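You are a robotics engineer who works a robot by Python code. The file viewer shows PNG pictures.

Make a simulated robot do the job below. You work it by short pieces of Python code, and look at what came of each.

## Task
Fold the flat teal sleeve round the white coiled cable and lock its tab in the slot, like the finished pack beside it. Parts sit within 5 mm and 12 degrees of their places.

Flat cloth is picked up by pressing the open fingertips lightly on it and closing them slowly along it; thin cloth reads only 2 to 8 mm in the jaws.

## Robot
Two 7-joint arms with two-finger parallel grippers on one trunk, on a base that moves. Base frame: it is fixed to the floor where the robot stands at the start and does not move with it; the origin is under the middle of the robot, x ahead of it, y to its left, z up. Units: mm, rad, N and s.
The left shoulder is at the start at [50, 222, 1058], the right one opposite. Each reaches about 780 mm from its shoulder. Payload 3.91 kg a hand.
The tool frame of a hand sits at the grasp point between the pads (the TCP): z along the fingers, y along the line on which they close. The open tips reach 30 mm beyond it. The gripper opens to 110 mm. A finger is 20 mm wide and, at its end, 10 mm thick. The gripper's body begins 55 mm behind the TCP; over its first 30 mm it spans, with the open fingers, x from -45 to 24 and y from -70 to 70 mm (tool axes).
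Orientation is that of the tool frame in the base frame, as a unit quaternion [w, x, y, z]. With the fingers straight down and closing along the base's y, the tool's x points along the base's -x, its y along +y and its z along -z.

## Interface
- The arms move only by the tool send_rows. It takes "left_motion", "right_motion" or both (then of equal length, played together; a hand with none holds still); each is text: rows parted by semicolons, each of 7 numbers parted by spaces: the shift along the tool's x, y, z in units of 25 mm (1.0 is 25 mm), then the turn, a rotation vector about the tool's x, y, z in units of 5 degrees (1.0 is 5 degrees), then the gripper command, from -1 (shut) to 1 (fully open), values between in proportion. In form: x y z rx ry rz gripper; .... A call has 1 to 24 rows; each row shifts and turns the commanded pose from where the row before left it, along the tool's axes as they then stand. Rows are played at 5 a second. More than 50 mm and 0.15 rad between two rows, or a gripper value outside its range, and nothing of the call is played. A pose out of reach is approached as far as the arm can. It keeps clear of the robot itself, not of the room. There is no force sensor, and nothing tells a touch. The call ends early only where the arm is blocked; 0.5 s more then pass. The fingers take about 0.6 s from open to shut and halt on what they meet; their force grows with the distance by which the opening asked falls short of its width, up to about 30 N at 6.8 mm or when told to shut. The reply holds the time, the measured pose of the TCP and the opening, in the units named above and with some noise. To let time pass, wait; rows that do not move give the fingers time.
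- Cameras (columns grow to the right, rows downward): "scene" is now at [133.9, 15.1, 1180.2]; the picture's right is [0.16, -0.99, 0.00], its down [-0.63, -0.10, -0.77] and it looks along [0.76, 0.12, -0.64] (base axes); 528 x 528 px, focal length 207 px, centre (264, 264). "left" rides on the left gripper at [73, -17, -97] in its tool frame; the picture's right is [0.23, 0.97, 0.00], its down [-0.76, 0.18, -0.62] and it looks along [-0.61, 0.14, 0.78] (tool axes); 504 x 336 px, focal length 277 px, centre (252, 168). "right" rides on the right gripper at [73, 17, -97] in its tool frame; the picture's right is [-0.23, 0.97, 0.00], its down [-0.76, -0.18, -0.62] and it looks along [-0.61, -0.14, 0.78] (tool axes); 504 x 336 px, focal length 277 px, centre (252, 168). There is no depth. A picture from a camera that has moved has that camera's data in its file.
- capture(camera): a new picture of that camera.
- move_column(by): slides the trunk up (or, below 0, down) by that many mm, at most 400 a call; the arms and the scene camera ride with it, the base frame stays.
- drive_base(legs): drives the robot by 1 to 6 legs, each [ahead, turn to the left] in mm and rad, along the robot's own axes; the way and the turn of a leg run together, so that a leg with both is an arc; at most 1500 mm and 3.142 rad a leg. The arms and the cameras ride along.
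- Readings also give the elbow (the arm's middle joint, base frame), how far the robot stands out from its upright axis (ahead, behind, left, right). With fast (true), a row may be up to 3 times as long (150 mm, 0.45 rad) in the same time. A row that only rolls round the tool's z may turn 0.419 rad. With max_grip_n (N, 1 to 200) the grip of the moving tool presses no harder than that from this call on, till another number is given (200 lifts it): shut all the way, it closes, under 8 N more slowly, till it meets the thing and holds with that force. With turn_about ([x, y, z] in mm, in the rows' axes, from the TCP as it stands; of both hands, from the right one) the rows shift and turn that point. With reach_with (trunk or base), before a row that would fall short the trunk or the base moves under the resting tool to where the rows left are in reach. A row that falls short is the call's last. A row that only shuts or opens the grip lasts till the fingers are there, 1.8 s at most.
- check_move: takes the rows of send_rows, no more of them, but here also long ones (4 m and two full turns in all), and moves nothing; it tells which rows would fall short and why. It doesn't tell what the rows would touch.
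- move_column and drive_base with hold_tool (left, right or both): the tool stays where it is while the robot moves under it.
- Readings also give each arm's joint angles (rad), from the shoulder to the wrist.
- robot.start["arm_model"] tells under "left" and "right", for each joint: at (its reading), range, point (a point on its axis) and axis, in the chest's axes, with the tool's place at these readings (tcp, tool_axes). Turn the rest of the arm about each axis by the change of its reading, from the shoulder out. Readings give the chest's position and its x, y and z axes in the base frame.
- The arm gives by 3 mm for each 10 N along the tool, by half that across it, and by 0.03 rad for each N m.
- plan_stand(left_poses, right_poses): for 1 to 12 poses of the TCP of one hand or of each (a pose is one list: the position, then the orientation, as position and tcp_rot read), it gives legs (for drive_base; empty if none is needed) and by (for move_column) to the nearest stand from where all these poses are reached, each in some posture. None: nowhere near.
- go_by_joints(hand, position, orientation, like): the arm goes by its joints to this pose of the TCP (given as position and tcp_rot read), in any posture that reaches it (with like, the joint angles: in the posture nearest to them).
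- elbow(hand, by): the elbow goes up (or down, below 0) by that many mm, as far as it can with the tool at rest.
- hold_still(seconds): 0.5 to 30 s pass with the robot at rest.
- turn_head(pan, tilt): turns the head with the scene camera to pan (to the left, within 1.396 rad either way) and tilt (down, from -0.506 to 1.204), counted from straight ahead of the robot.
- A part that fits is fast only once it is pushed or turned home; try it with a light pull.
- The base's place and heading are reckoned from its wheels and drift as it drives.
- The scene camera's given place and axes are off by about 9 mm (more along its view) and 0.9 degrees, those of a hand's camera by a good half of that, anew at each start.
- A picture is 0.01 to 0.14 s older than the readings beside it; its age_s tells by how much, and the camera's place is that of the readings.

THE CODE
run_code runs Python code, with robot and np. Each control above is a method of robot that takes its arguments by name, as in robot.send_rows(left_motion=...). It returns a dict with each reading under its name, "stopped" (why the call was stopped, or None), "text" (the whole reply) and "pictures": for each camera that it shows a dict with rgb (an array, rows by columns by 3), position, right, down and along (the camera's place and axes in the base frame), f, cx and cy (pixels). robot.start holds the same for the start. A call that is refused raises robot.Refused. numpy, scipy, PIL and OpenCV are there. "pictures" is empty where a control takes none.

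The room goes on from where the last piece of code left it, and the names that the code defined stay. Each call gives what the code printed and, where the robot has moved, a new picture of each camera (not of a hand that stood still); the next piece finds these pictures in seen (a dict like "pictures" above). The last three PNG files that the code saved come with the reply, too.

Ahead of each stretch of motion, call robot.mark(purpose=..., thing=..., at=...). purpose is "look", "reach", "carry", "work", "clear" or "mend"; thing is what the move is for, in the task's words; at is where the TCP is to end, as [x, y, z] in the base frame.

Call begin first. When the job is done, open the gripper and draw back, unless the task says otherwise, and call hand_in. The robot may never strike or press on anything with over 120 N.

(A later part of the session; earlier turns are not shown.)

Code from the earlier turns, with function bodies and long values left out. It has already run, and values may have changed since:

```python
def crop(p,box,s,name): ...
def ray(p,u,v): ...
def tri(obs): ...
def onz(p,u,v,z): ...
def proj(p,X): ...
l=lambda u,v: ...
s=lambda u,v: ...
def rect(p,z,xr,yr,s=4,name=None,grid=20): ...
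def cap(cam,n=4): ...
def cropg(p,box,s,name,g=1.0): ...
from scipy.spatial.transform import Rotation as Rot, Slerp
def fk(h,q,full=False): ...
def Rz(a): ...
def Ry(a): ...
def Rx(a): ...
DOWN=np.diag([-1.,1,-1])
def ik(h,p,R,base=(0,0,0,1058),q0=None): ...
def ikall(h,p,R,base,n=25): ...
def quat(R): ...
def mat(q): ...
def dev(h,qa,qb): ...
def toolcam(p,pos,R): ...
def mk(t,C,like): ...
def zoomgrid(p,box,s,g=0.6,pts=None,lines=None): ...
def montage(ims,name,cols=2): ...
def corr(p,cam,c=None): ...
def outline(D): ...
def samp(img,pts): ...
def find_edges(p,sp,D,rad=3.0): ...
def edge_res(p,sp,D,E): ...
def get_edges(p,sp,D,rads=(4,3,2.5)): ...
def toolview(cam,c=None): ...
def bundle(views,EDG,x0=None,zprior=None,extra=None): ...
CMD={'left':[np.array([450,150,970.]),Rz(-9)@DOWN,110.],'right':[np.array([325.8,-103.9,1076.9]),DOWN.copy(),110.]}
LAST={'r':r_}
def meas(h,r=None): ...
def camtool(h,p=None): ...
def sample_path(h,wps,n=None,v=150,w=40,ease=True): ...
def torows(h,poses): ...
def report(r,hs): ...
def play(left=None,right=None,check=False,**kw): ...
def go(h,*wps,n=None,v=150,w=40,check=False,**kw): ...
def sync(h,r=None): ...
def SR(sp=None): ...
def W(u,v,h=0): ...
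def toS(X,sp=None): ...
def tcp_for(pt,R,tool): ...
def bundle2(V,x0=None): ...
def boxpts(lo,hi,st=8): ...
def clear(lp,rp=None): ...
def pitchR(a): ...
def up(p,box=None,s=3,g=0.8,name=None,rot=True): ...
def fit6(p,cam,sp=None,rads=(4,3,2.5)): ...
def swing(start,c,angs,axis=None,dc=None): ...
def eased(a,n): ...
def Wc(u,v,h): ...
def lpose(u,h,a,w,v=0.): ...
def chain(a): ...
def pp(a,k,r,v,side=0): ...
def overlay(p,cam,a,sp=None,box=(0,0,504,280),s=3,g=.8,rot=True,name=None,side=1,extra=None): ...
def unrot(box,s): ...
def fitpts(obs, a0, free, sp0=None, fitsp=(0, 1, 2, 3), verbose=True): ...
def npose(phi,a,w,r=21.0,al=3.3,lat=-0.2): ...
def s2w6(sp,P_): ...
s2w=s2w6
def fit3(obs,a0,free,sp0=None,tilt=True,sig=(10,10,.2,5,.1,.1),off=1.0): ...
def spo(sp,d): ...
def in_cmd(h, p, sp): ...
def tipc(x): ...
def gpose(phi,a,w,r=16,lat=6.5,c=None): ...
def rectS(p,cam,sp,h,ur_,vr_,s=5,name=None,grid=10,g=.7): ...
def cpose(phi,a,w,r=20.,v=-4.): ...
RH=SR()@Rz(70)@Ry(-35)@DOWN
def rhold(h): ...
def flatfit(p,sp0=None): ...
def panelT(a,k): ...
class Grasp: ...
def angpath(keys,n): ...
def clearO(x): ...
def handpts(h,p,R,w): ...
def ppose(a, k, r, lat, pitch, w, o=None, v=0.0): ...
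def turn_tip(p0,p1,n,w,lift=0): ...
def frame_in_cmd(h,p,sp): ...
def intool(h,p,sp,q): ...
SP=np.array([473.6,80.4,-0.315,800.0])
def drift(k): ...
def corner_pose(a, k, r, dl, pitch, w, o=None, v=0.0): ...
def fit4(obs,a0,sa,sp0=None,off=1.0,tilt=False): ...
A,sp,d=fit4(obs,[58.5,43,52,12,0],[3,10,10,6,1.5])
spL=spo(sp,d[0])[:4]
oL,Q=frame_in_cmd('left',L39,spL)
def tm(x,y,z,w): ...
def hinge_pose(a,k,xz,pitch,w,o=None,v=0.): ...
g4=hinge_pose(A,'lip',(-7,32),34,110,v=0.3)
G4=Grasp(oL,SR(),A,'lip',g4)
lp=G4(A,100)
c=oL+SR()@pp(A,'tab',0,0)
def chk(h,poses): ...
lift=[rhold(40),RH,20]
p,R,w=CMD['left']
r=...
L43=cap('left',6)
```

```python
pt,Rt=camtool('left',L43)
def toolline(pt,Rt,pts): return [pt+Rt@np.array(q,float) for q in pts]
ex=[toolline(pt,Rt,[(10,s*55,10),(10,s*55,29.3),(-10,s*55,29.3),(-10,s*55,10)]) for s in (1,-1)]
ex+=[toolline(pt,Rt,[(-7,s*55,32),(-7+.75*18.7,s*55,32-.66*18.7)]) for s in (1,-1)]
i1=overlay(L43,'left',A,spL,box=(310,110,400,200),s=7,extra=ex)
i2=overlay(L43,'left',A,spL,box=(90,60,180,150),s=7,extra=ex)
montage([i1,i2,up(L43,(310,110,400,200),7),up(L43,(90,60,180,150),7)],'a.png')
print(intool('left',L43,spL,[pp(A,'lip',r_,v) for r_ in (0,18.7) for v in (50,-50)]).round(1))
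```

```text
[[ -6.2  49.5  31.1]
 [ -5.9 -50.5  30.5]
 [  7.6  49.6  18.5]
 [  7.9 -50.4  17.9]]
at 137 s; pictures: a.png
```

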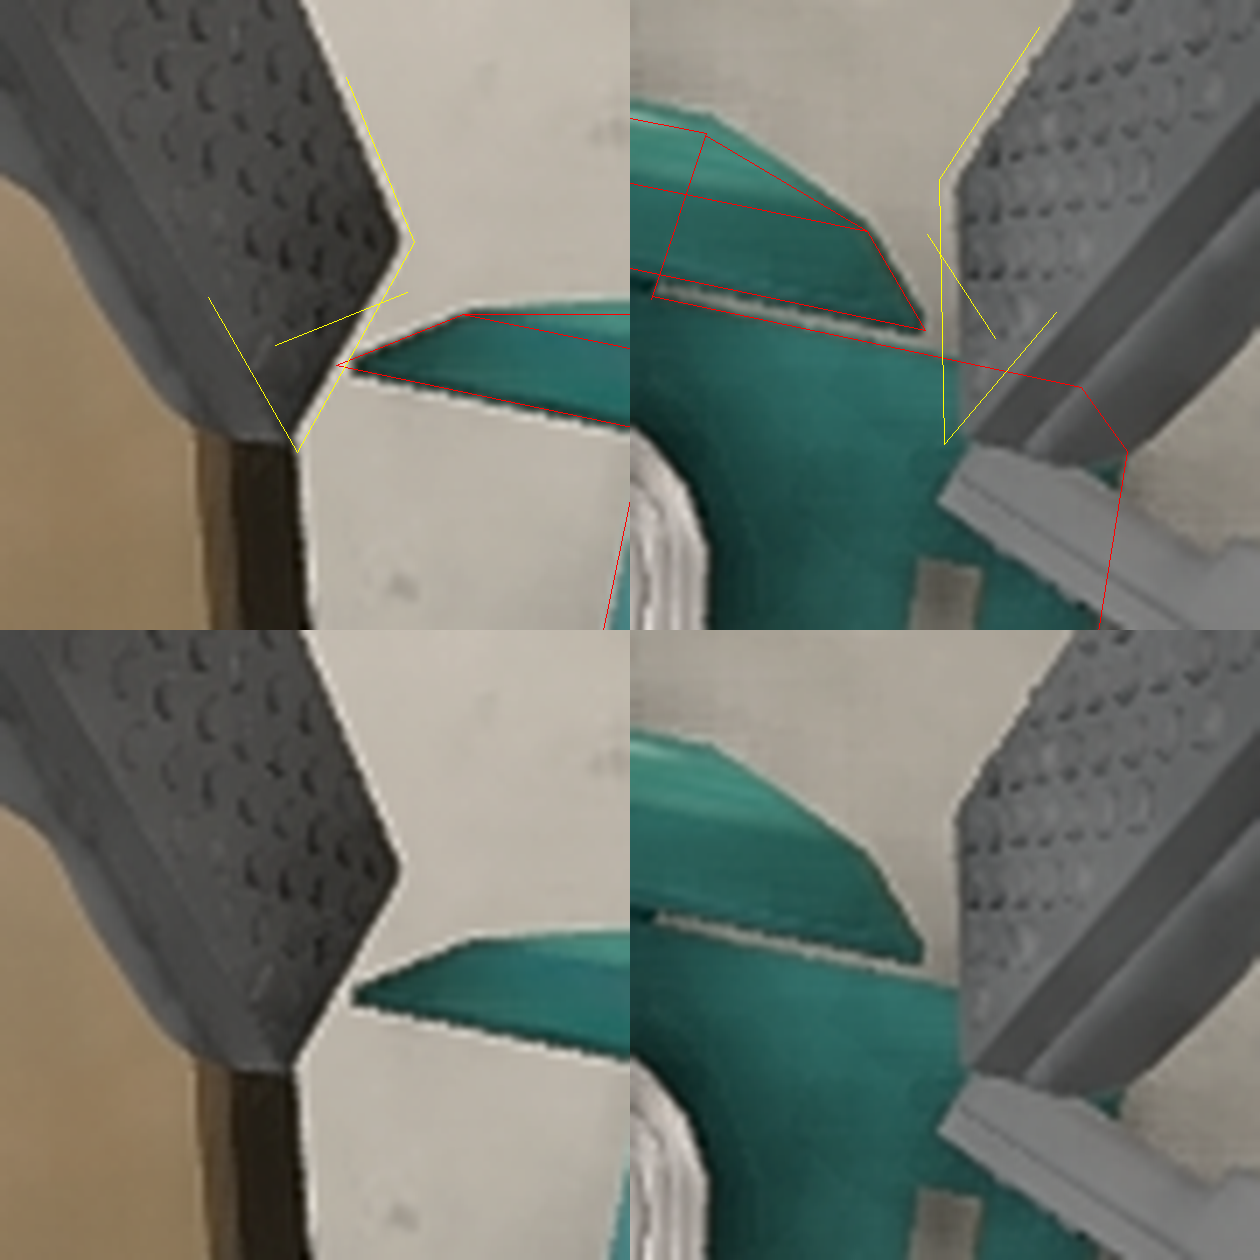

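```python
p,R,w=CMD['left']
p2=p+R@np.array([0,-0.5,-0.9])
robot.mark(purpose='reach',thing='lip of the teal sleeve',at=p2.round(0).tolist())
r=play(left=[[p2,R,104],[p2,R,98],[p2,R,92],[p2,R,92],[p2,R,92]],max_grip_n=11)
L44=cap('left',6);R44=cap('right',4)
overlay(L44,'left',A,spL,box=(60,20,480,260),s=3,name='a.png')
up(L44,(60,20,480,260),3,.8,'b.png')
print(intool('left',L44,spL,[pp(A,'lip',r_,v) for r_ in (0,18.7) for v in (50,-50)]).round(1))
```

```text
left at [573.4  49.6 927.2] err [-0.3 -0.4 -0.3] [0.2 0.  0.1] w 99.1 q [1.62, 0.17, -1.86, 0.78, 2.04, -1.96, 0.43]
[[ -6.3  50.   31.2]
 [ -6.3 -50.   30.9]
 [  7.5  50.1  18.6]
 [  7.5 -49.9  18.3]]
at 138 s; pictures: scene, left, a.png, b.png
```

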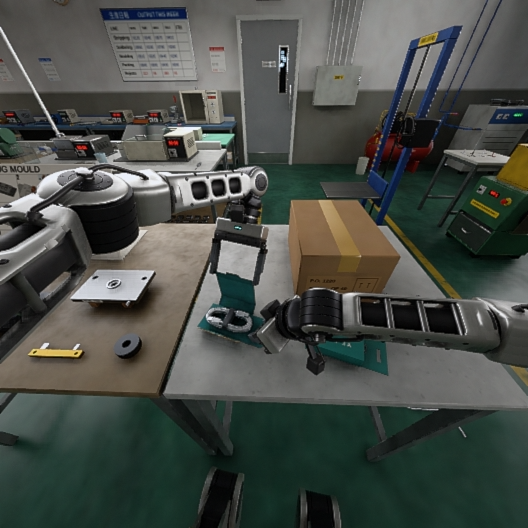

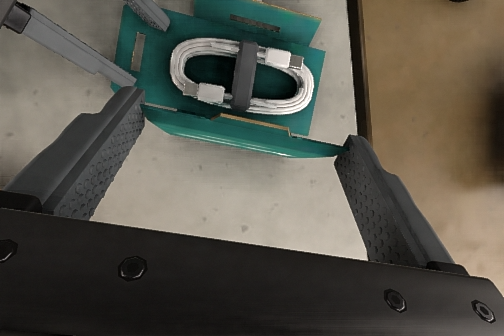

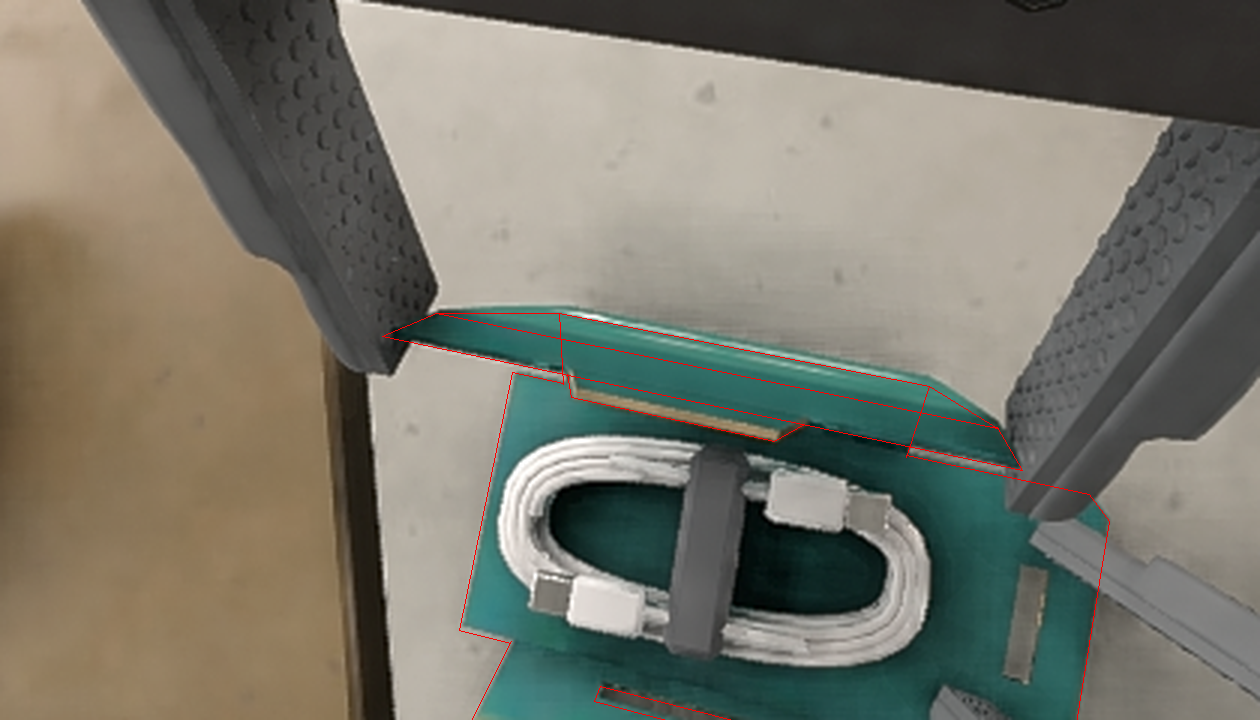

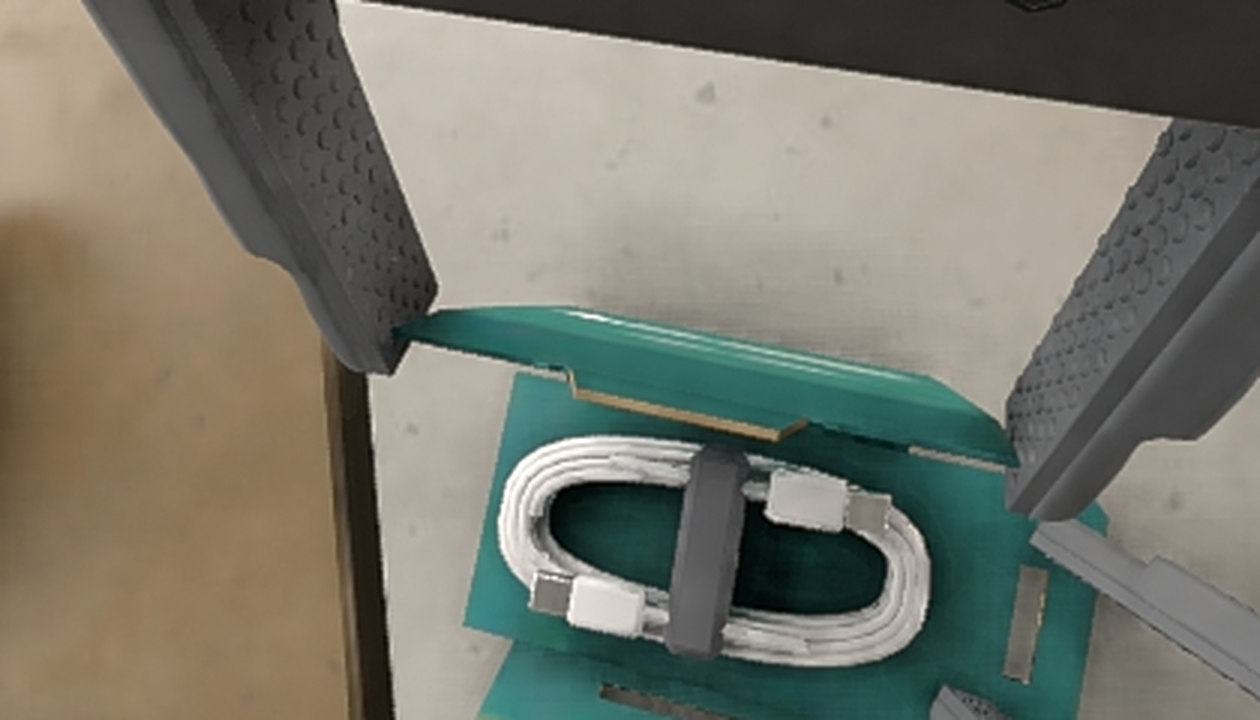

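```python
oL,QL=frame_in_cmd('left',L44,spL)
print(oL, np.degrees(Rot.from_matrix(QL@SR().T).as_rotvec()))
G4=Grasp(oL,SR(),A,'lip',CMD['left'])
RP=SR()@Ry(-55)@DOWN
cR=s2w(SP,[pp(A,'tab',0,0)])[0]
def push_pose(s,t,c=None,R=None,w=4):
    # lower tip corner (camera side) s mm back along the finger from the tab's crease, t mm toward the camera side
    c=cR if c is None else c;R=RP if R is None else R
    return [tcp_for(c-R[:,2]*s+R[:,0]*t,R,[10,0,29.3]),R,w]
pre=push_pose(20,-10)
Rm=Slerp([0,1],Rot.from_matrix([RH,RP]))(0.55).as_matrix()
wps=[[rhold(14),RH,41],[tcp_for(W(35,-55,75),Rm,[0,0,29.3]),Rm,20],pre]
path=sample_path('right',wps,n=16)
lp=[CMD['left'][0],CMD['left'][1],99]
for x in path[::2]+[path[-1]]:
    hp=handpts('right',*x)
    print(np.round(toS(tipc(x))),{k:v[0] for k,v in clear(lp,x).items()},{k:round(v[:,2].min()-800) for k,v in hp.items()})
play(right=path,check=True)
```

```text
[472.87076237  82.43133059 801.62237184] [-0.13748122  0.14943998  0.10247574]
[ 39. -82.  15.] {'body': 92, 'wrist': 159, 'cam': 138, 'fing': 55} {'body': 70, 'wrist': 109, 'cam': 61, 'fing': 8}
[ 41. -81.  32.] {'body': 88, 'wrist': 155, 'cam': 133, 'fing': 62} {'body': 84, 'wrist': 123, 'cam': 75, 'fing': 25}
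[ 40. -76.  46.] {'body': 89, 'wrist': 154, 'cam': 128, 'fing': 58} {'body': 94, 'wrist': 131, 'cam': 82, 'fing': 38}
[ 37. -66.  59.] {'body': 96, 'wrist': 157, 'cam': 123, 'fing': 49} {'body': 101, 'wrist': 137, 'cam': 87, 'fing': 51}
[ 35. -55.  76.] {'body': 106, 'wrist': 159, 'cam': 117, 'fing': 39} {'body': 113, 'wrist': 145, 'cam': 94, 'fing': 67}
[ 44. -40.  98.] {'body': 99, 'wrist': 148, 'cam': 101, 'fing': 23} {'body': 131, 'wrist': 159, 'cam': 108, 'fing': 89}
[ 62. -21. 120.] {'body': 74, 'wrist': 127, 'cam': 78, 'fing': 22} {'body': 150, 'wrist': 174, 'cam': 122, 'fing': 111}
[ 79.  -6. 137.] {'body': 52, 'wrist': 110, 'cam': 59, 'fing': 33} {'body': 166, 'wrist': 187, 'cam': 134, 'fing': 128}
[ 84.  -0. 143.] {'body': 44, 'wrist': 103, 'cam': 53, 'fing': 38} {'body': 172, 'wrist': 191, 'cam': 138, 'fing': 134}
every row is in reach
at 138 s; pictures: scene
```

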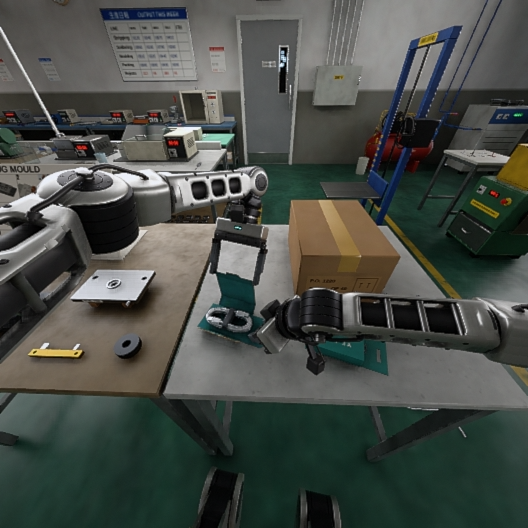

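```python
robot.mark(purpose='reach',thing='tab of the teal sleeve',at=pre[0].round(0).tolist())
r=play(right=[[rhold(2),RH,41]]+path)
L45=cap('left',6);R45=cap('right',6)
overlay(L45,'left',A,spL,box=(60,0,480,240),s=3,name='a.png')
overlay(R45,'right',A,SP,box=(0,0,504,280),s=2.6,name='b.png')
```

```text
right at [530.5  63.4 959.3] err [-0.4  1.7 -0.3] [-0.2 -0.1  0. ] w 3.6 q [1.59, -0.32, -1.76, 1.45, -2.42, 1.76, -1.2]
at 142 s; pictures: scene, right, a.png, b.png
```

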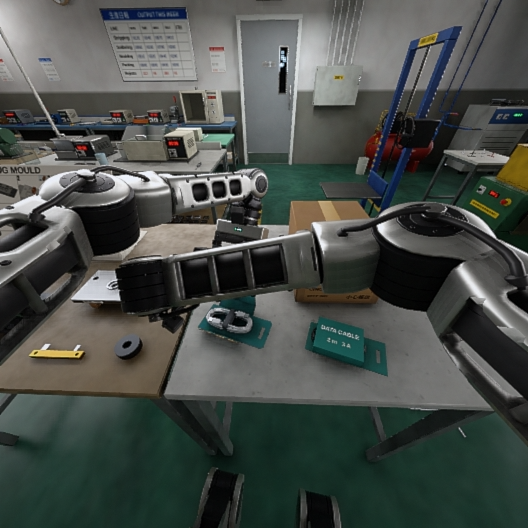

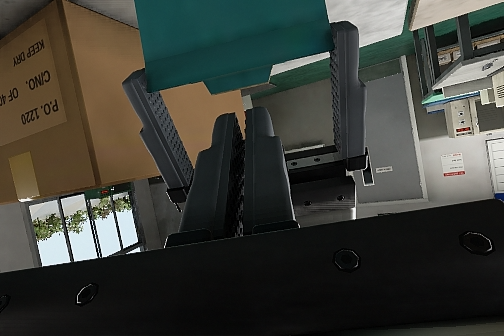

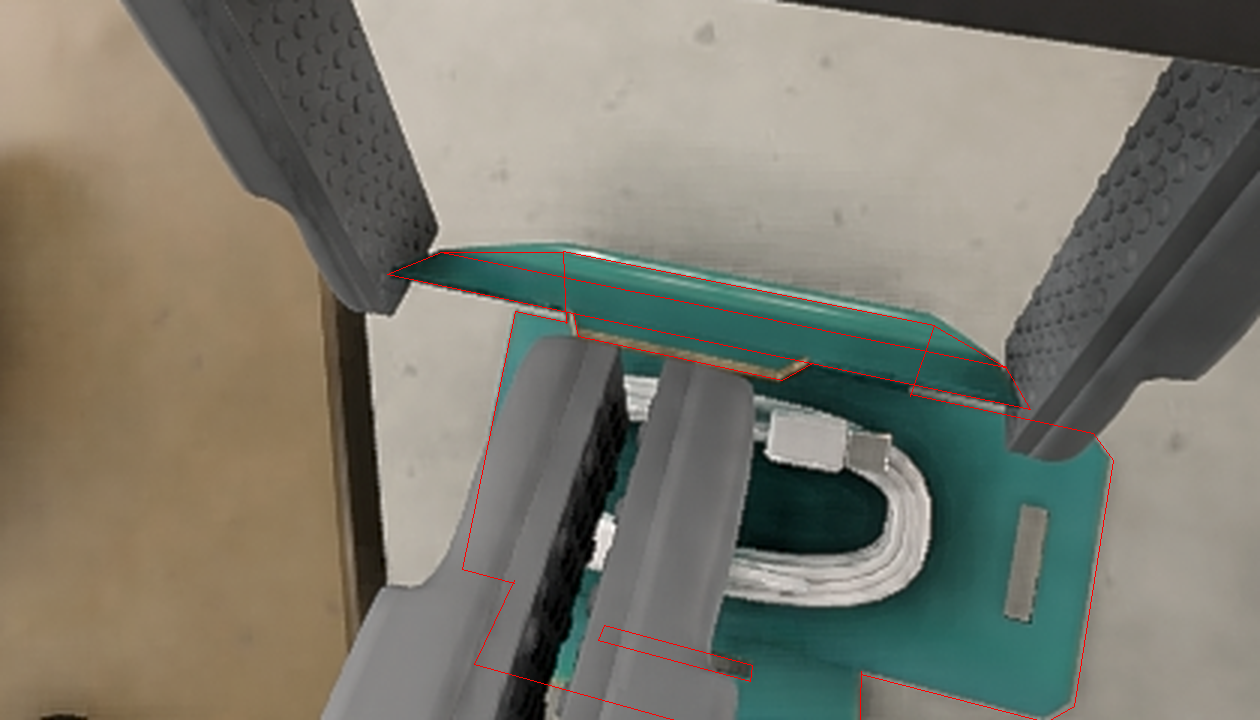

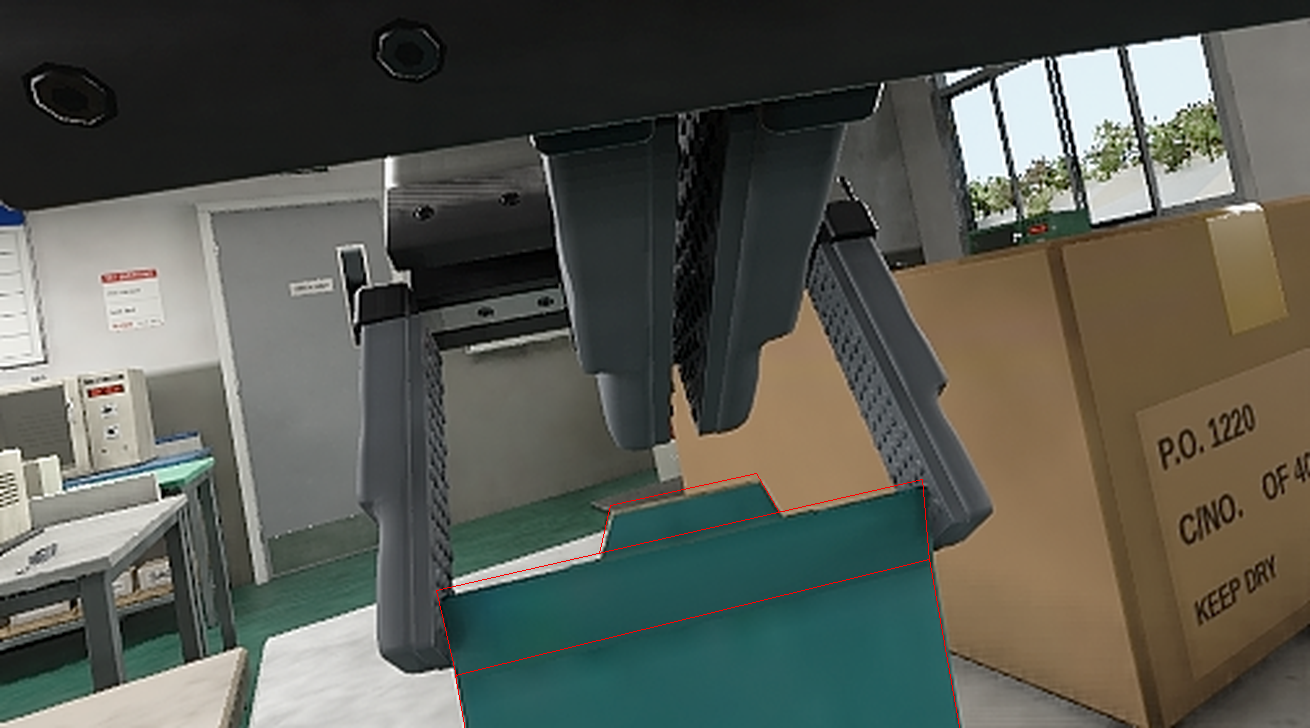

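```python
ptR,RtR=camtool('right',R45)
tipL=[toolline(ptR,RtR,[(10,s*1.8,10),(10,s*1.8,29.3),(-10,s*1.8,29.3),(-10,s*1.8,10)]) for s in (1,-1)]
bR=(135,40,345,140)
i1=overlay(R45,'right',A,SP,box=bR,s=6,extra=tipL,g=.65)
i2=up(R45,bR,6,.65)
montage([i1,i2],'a.png',cols=1)
bL=(190,70,330,140)
i1=overlay(L45,'left',A,spL,box=bL,s=9,extra=tipL,g=.8)
i2=up(L45,bL,9,.8)
montage([i1,i2],'b.png',cols=1)
```

```text
at 142 s; pictures: a.png, b.png
```

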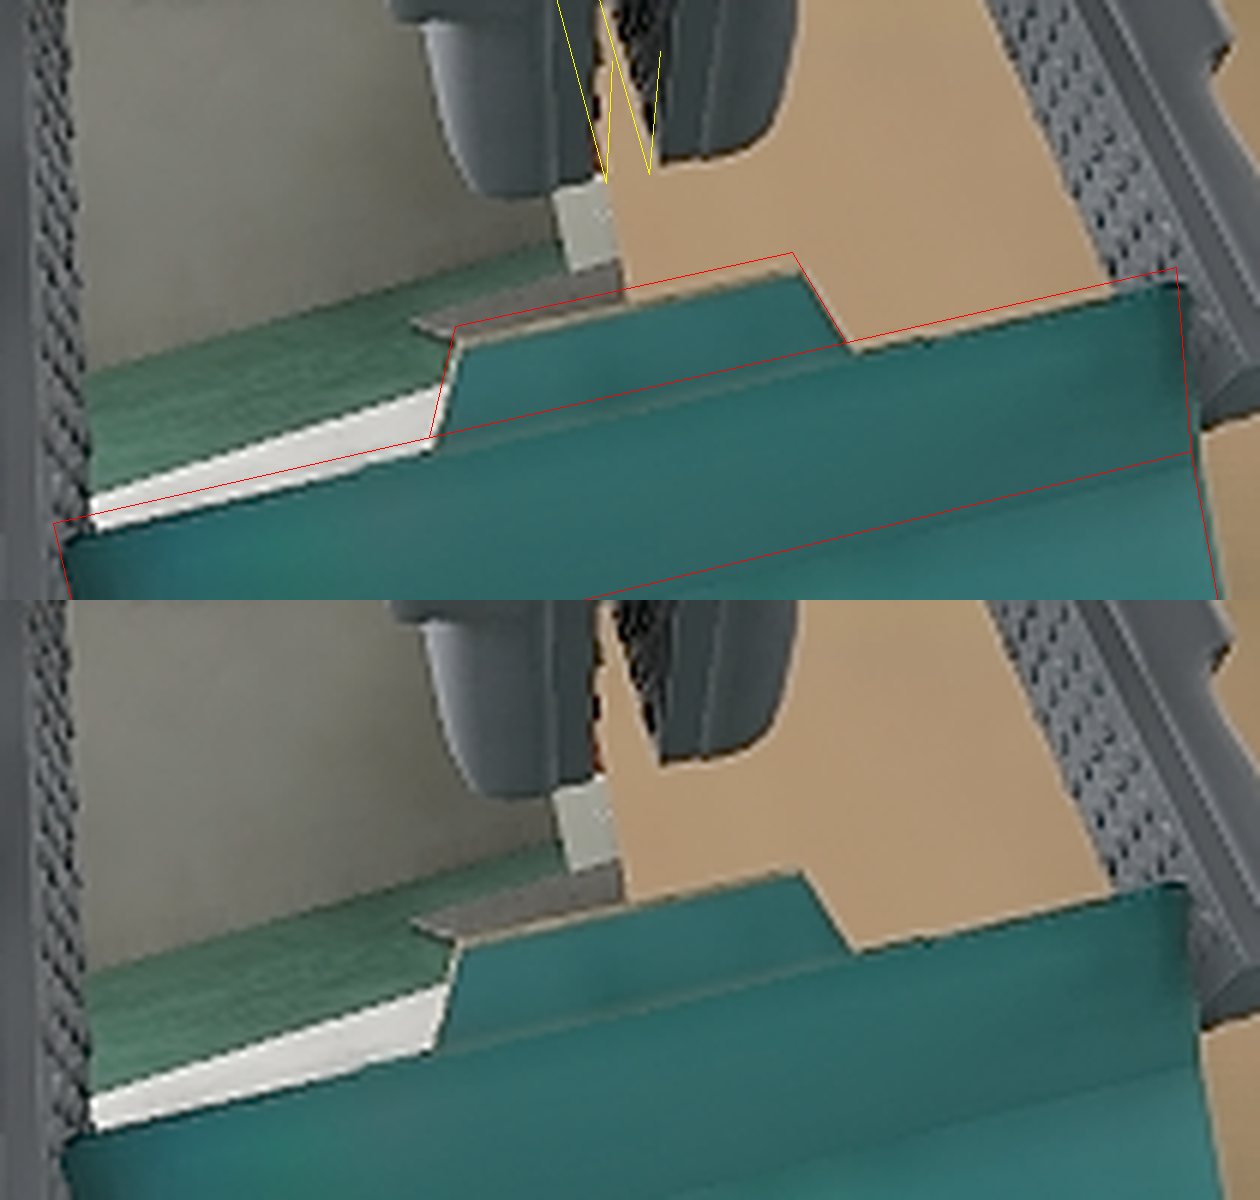

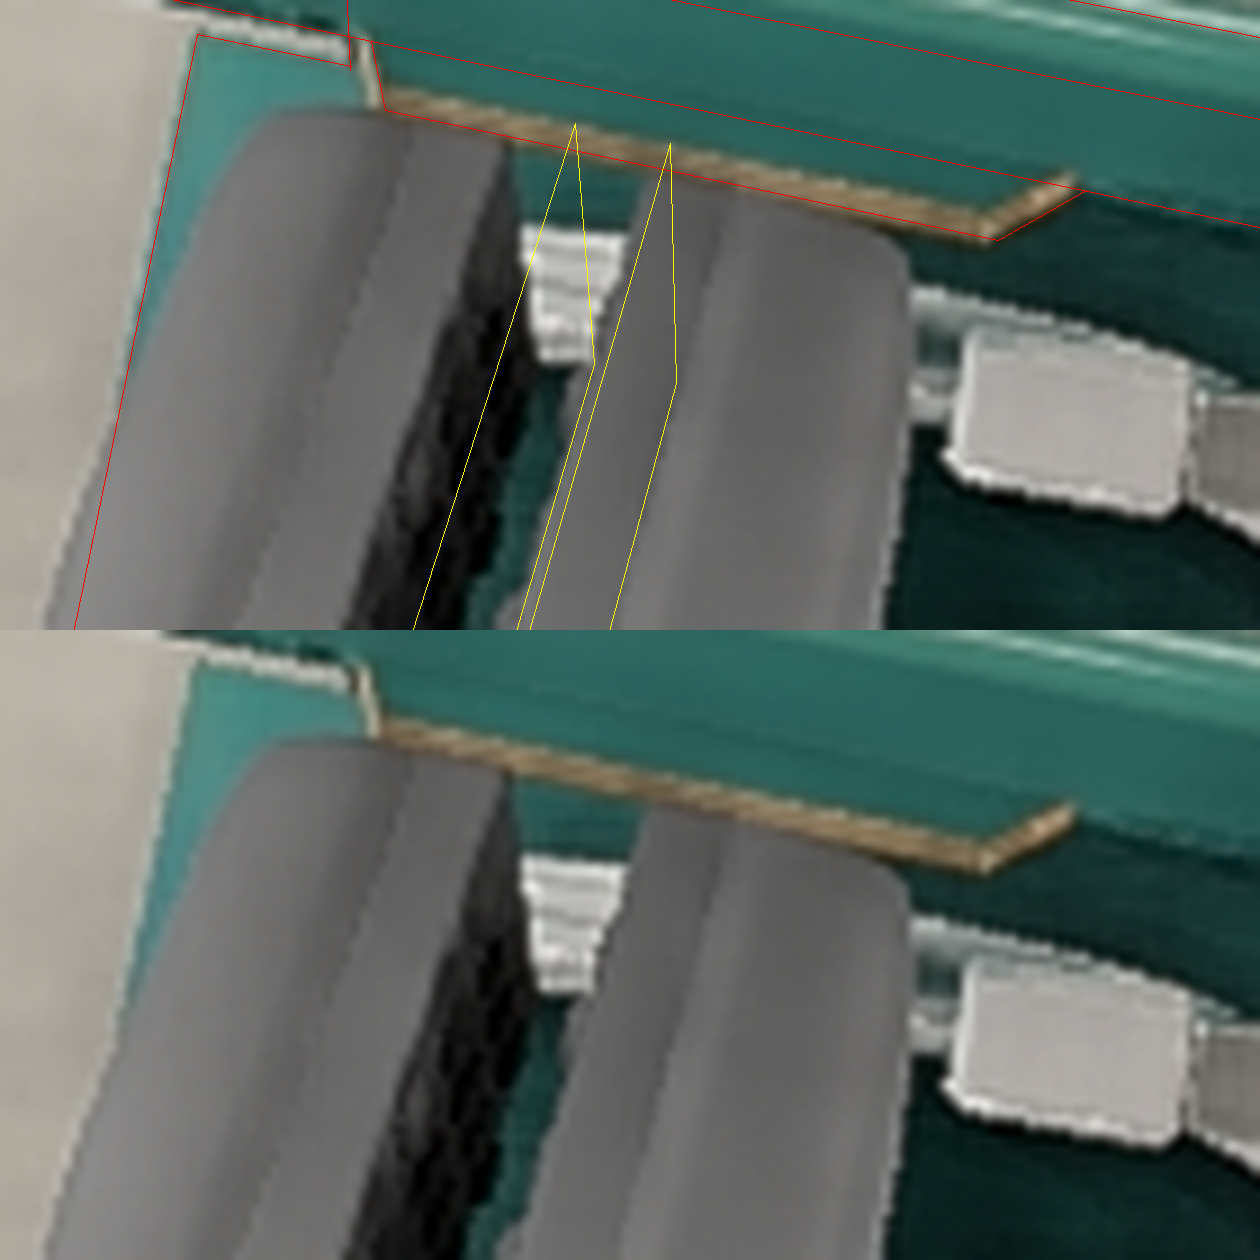

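```python
cR2=cR+SR()@np.array([0.7,-1.0,-1.3])
keys=[(20,-10),(6,-11),(1,-10),(3.5,-5.5),(6.3,-1),(6.5,7),(5,16),(3,22)]
kp=angpath(keys,18)
path=[push_pose(s,t,cR2) for s,t in kp]
robot.mark(purpose='work',thing='tab of the teal sleeve',at=path[-1][0].round(0).tolist())
r=play(right=path)
L46=cap('left',6);R46=cap('right',6)
a_=A.copy();a_[4]=112
montage([overlay(L46,'left',a_,spL,box=(130,60,370,170),s=5),up(L46,(130,60,370,170),5)],'a.png',cols=1)
montage([overlay(R46,'right',a_,SP,box=(120,80,360,190),s=5,g=.65),up(R46,(120,80,360,190),5,.65)],'b.png',cols=1)
```

```text
right at [526.4  63.4 921.6] err [-0.6  1.5 -0.8] [-0.2 -0.1  0.2] w 3.6 q [1.53, -0.33, -1.83, 1.43, -2.45, 1.72, -1.14]
at 146 s; pictures: scene, right, a.png, b.png
```

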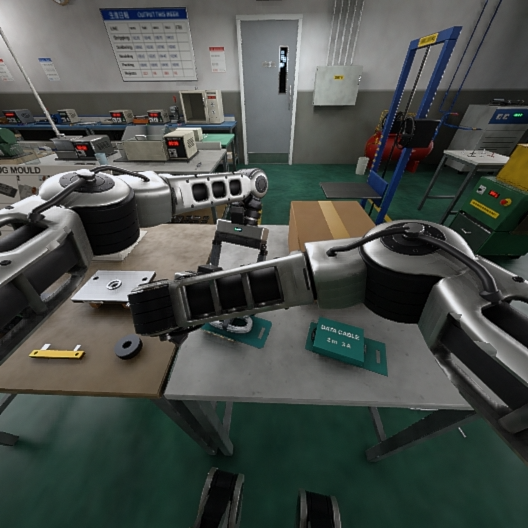

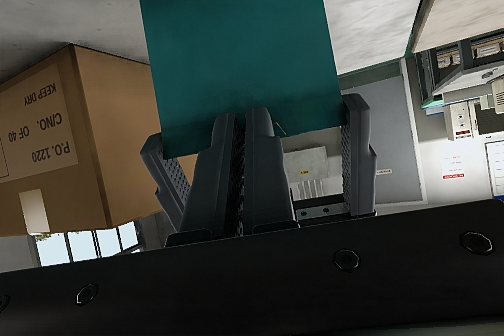

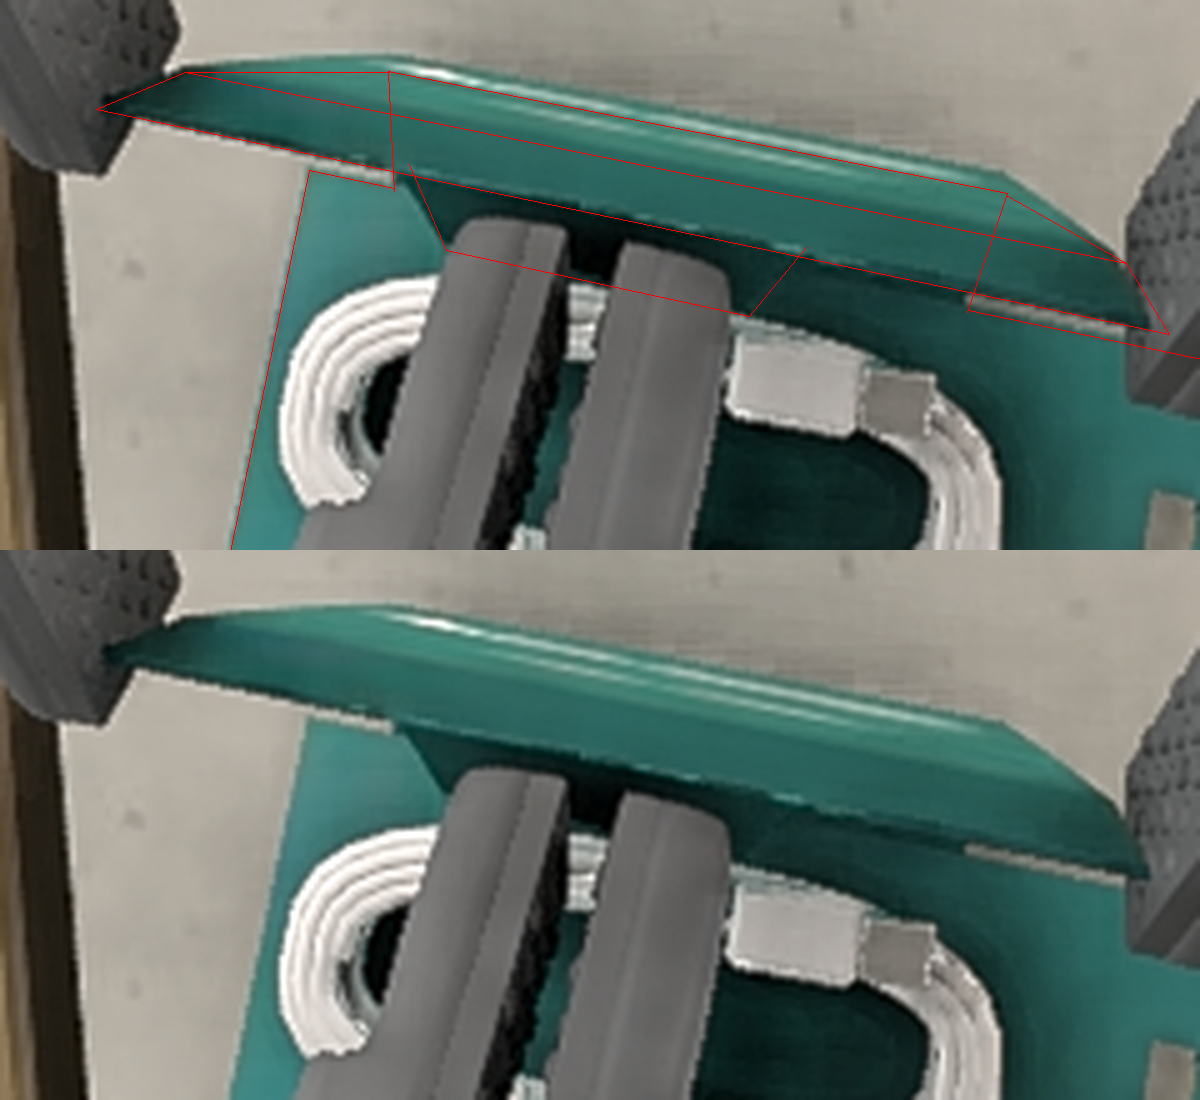

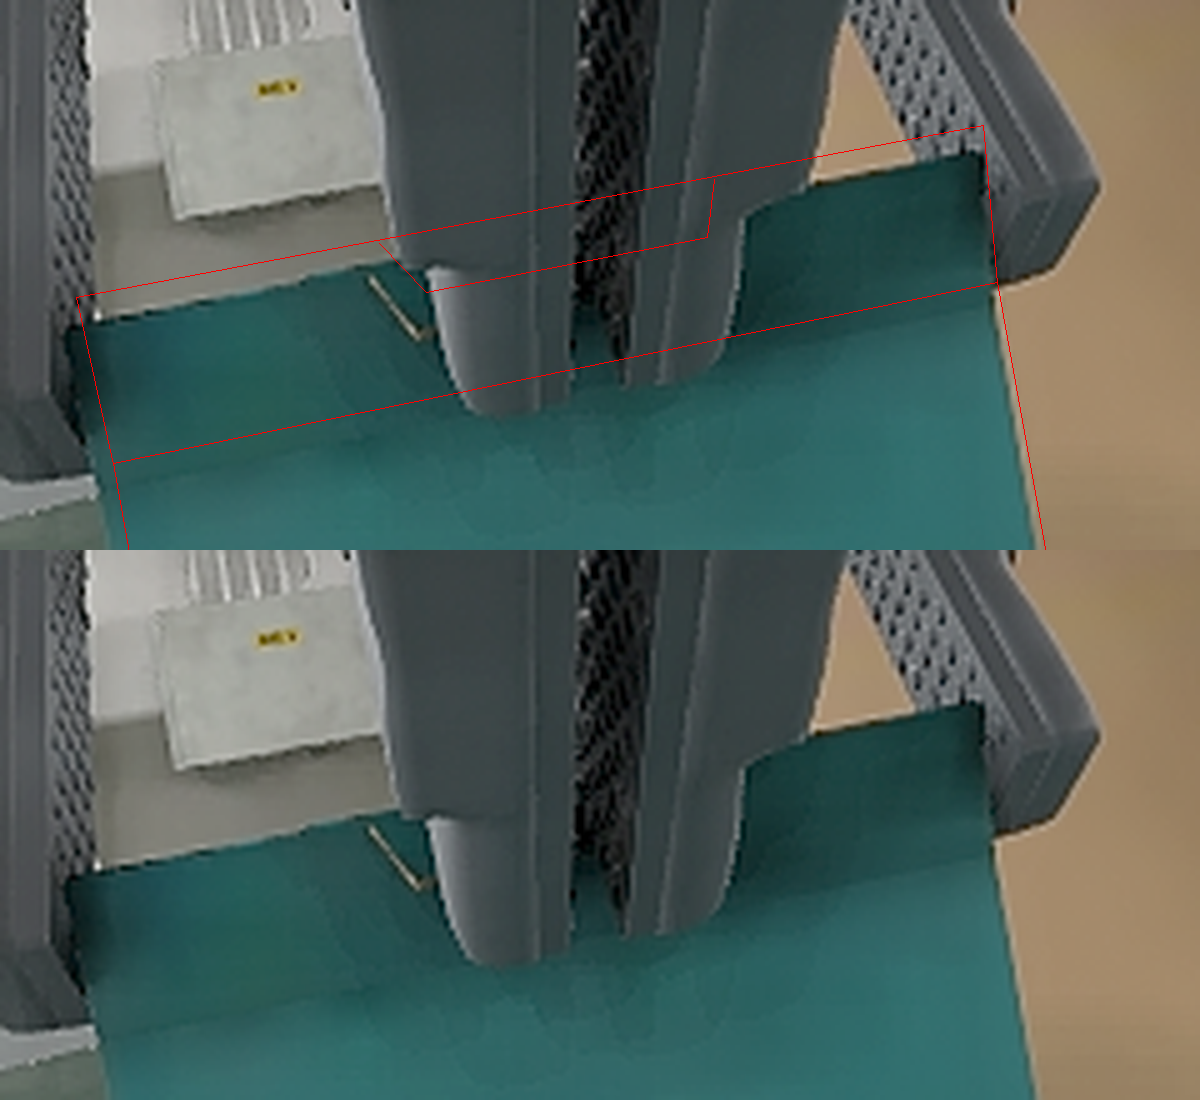

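```python
U=unrot((120,80,360,190),5)
obsR=[('lip',18.7,50,1,U(67,325)),('lip',18.7,-50,1,U(982,152)),('tab',9.5,14.8,0,U(422,338)),('tab',0,18.6,0,U(366,272))]
V=unrot((130,60,370,170),5)
obsL=[('tab',9.5,14.8,-1,V(445,243)),('tab',0,18.6,-1,V(400,178))]
a_,sp_,d_=fit4([('right',R46,obsR),('left',L46,obsL)],[A[0],A[1],A[2],A[3],115],[.1,.3,.3,.5,30],sp0=spL,off=2)
print(intool('right',R46,spo(sp_,d_[0]),[pp(a_,'tab',0,0),pp(a_,'tab',9.5,0),pp(a_,'tab',9.5,0,-1)]).round(1))
```

```text
angles [ 59.4  41.9  50.6  11.2 129. ] +- [0.1 0.3 0.3 0.5 2.4] sp [472.817, 82.743, -0.327, 799.957, -0.0, 0.001] off [[0.7, 0.3, -2.8], [-0.6, -0.1, 0.1]] cost 4.0
[[-11.2   0.7  32. ]
 [ -1.7   0.8  31.6]
 [ -1.8   0.8  31. ]]
at 146 s; pictures: none, as the robot has not moved
```

```python
path=[push_pose(2.4,23.3,cR2),push_pose(1.6,24.5,cR2),push_pose(0.9,25.0,cR2)]
robot.mark(purpose='work',thing='tab of the teal sleeve',at=path[-1][0].round(0).tolist())
r=play(right=path)
L47=cap('left',6);R47=cap('right',6)
a_=A.copy();a_[4]=135
montage([overlay(L47,'left',a_,spL,box=(130,60,370,170),s=5),up(L47,(130,60,370,170),5)],'a.png',cols=1)
montage([overlay(R47,'right',a_,spo(sp_,d_[0]),box=(120,80,360,190),s=5,g=.65),up(R47,(120,80,360,190),5,.65)],'b.png',cols=1)
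```

```text
right at [526.2  63.4 918.7] err [-0.8  1.5  0. ] [-0.2 -0.2  0.2] w 3.6 q [1.53, -0.33, -1.84, 1.43, -2.46, 1.72, -1.14]
at 147 s; pictures: scene, a.png, b.png
```

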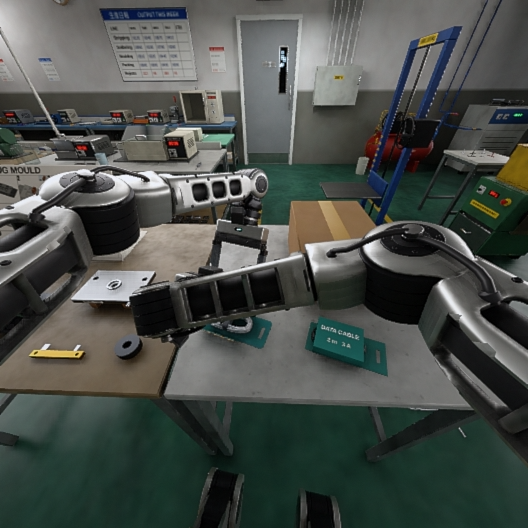

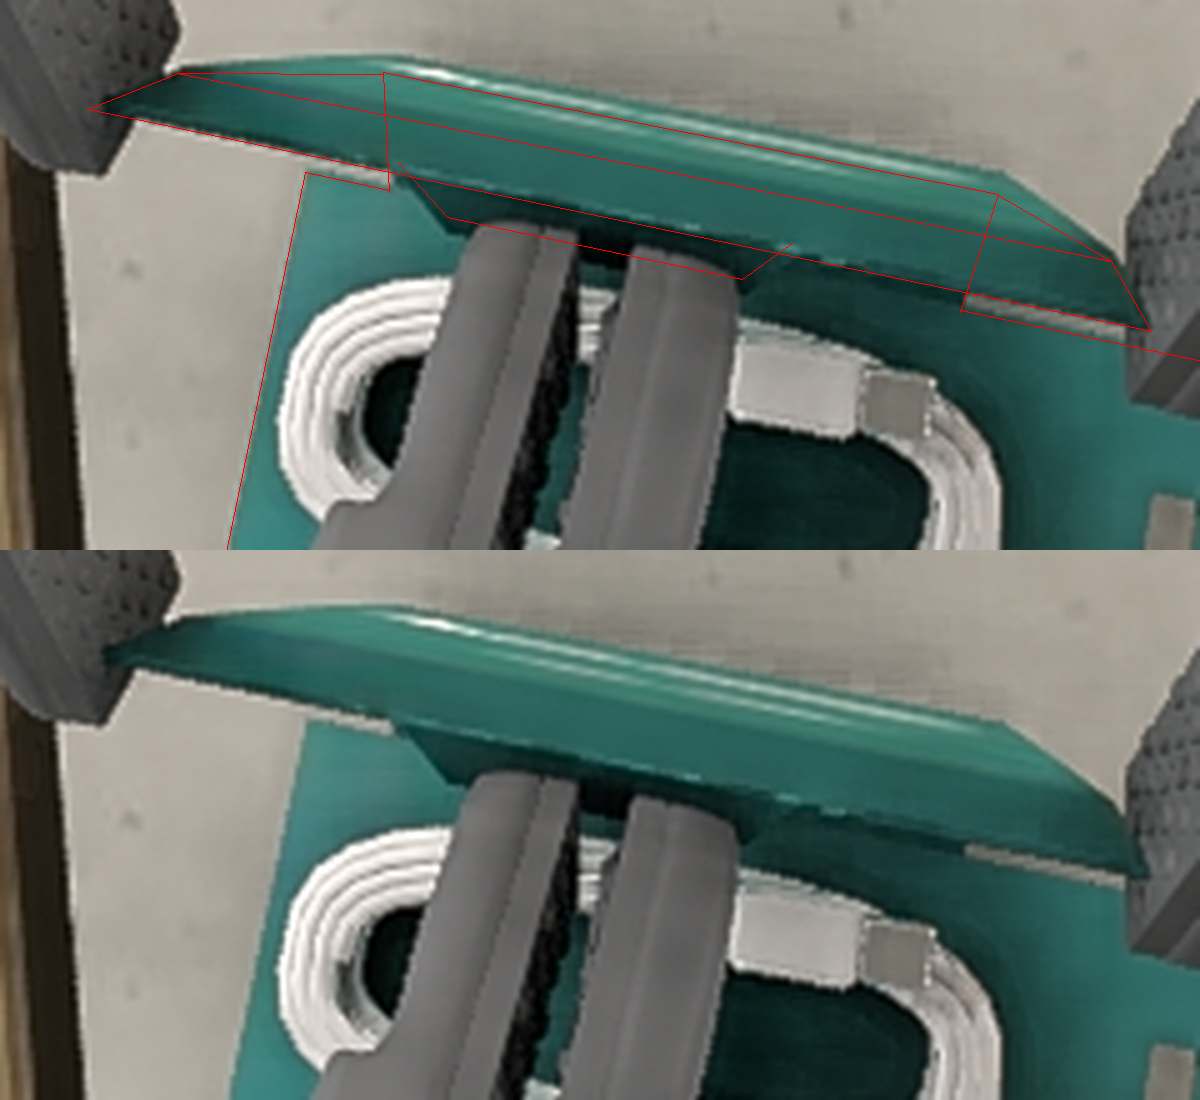

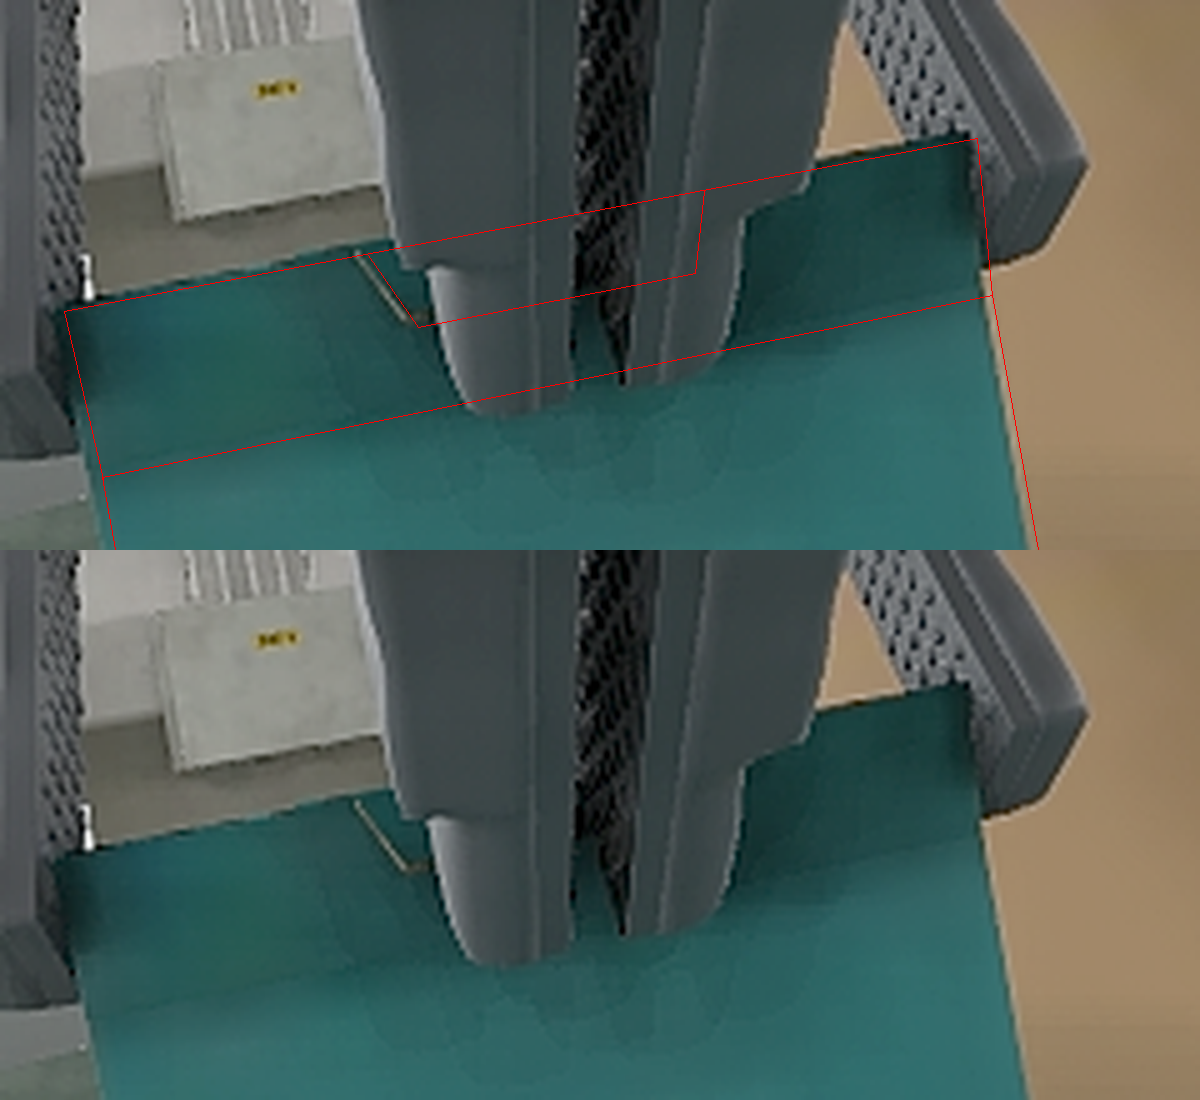

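```python
robot.mark(purpose='work',thing='tab of the teal sleeve',at=push_pose(-0.3,25,cR2)[0].round(0).tolist())
r=play(right=[push_pose(-0.3,25,cR2)]*13)
L48=cap('left',6)
back=push_pose(26,25,cR2)
robot.mark(purpose='clear',thing='tab of the teal sleeve',at=back[0].round(0).tolist())
r=go('right',back,n=6)
L49=cap('left',6);R49=cap('right',6)
a_=A.copy();a_[4]=138;a2=A.copy();a2[4]=70
montage([overlay(L48,'left',a_,spL,box=(130,60,370,150),s=5),overlay(L49,'left',a2,spL,box=(130,60,370,150),s=5),up(L49,(130,60,370,150),5)],'a.png',cols=1)
montage([overlay(R49,'right',a2,spo(sp_,d_[0]),box=(120,80,360,190),s=5,g=.65),up(R49,(120,80,360,190),5,.65)],'b.png',cols=1)
```

```text
right at [527.6  62.4 917.9] err [-0.4  0.8 -0.1] [-0.2 -0.1  0.3] w 3.6 q [1.53, -0.33, -1.84, 1.43, -2.46, 1.72, -1.14]
right at [506.7  70.1 932.5] err [-0.8  1.8 -0.6] [-0.1 -0.1  0.3] w 3.6 q [1.55, -0.35, -1.81, 1.48, -2.43, 1.78, -1.12]
at 151 s; pictures: scene, right, a.png, b.png
```

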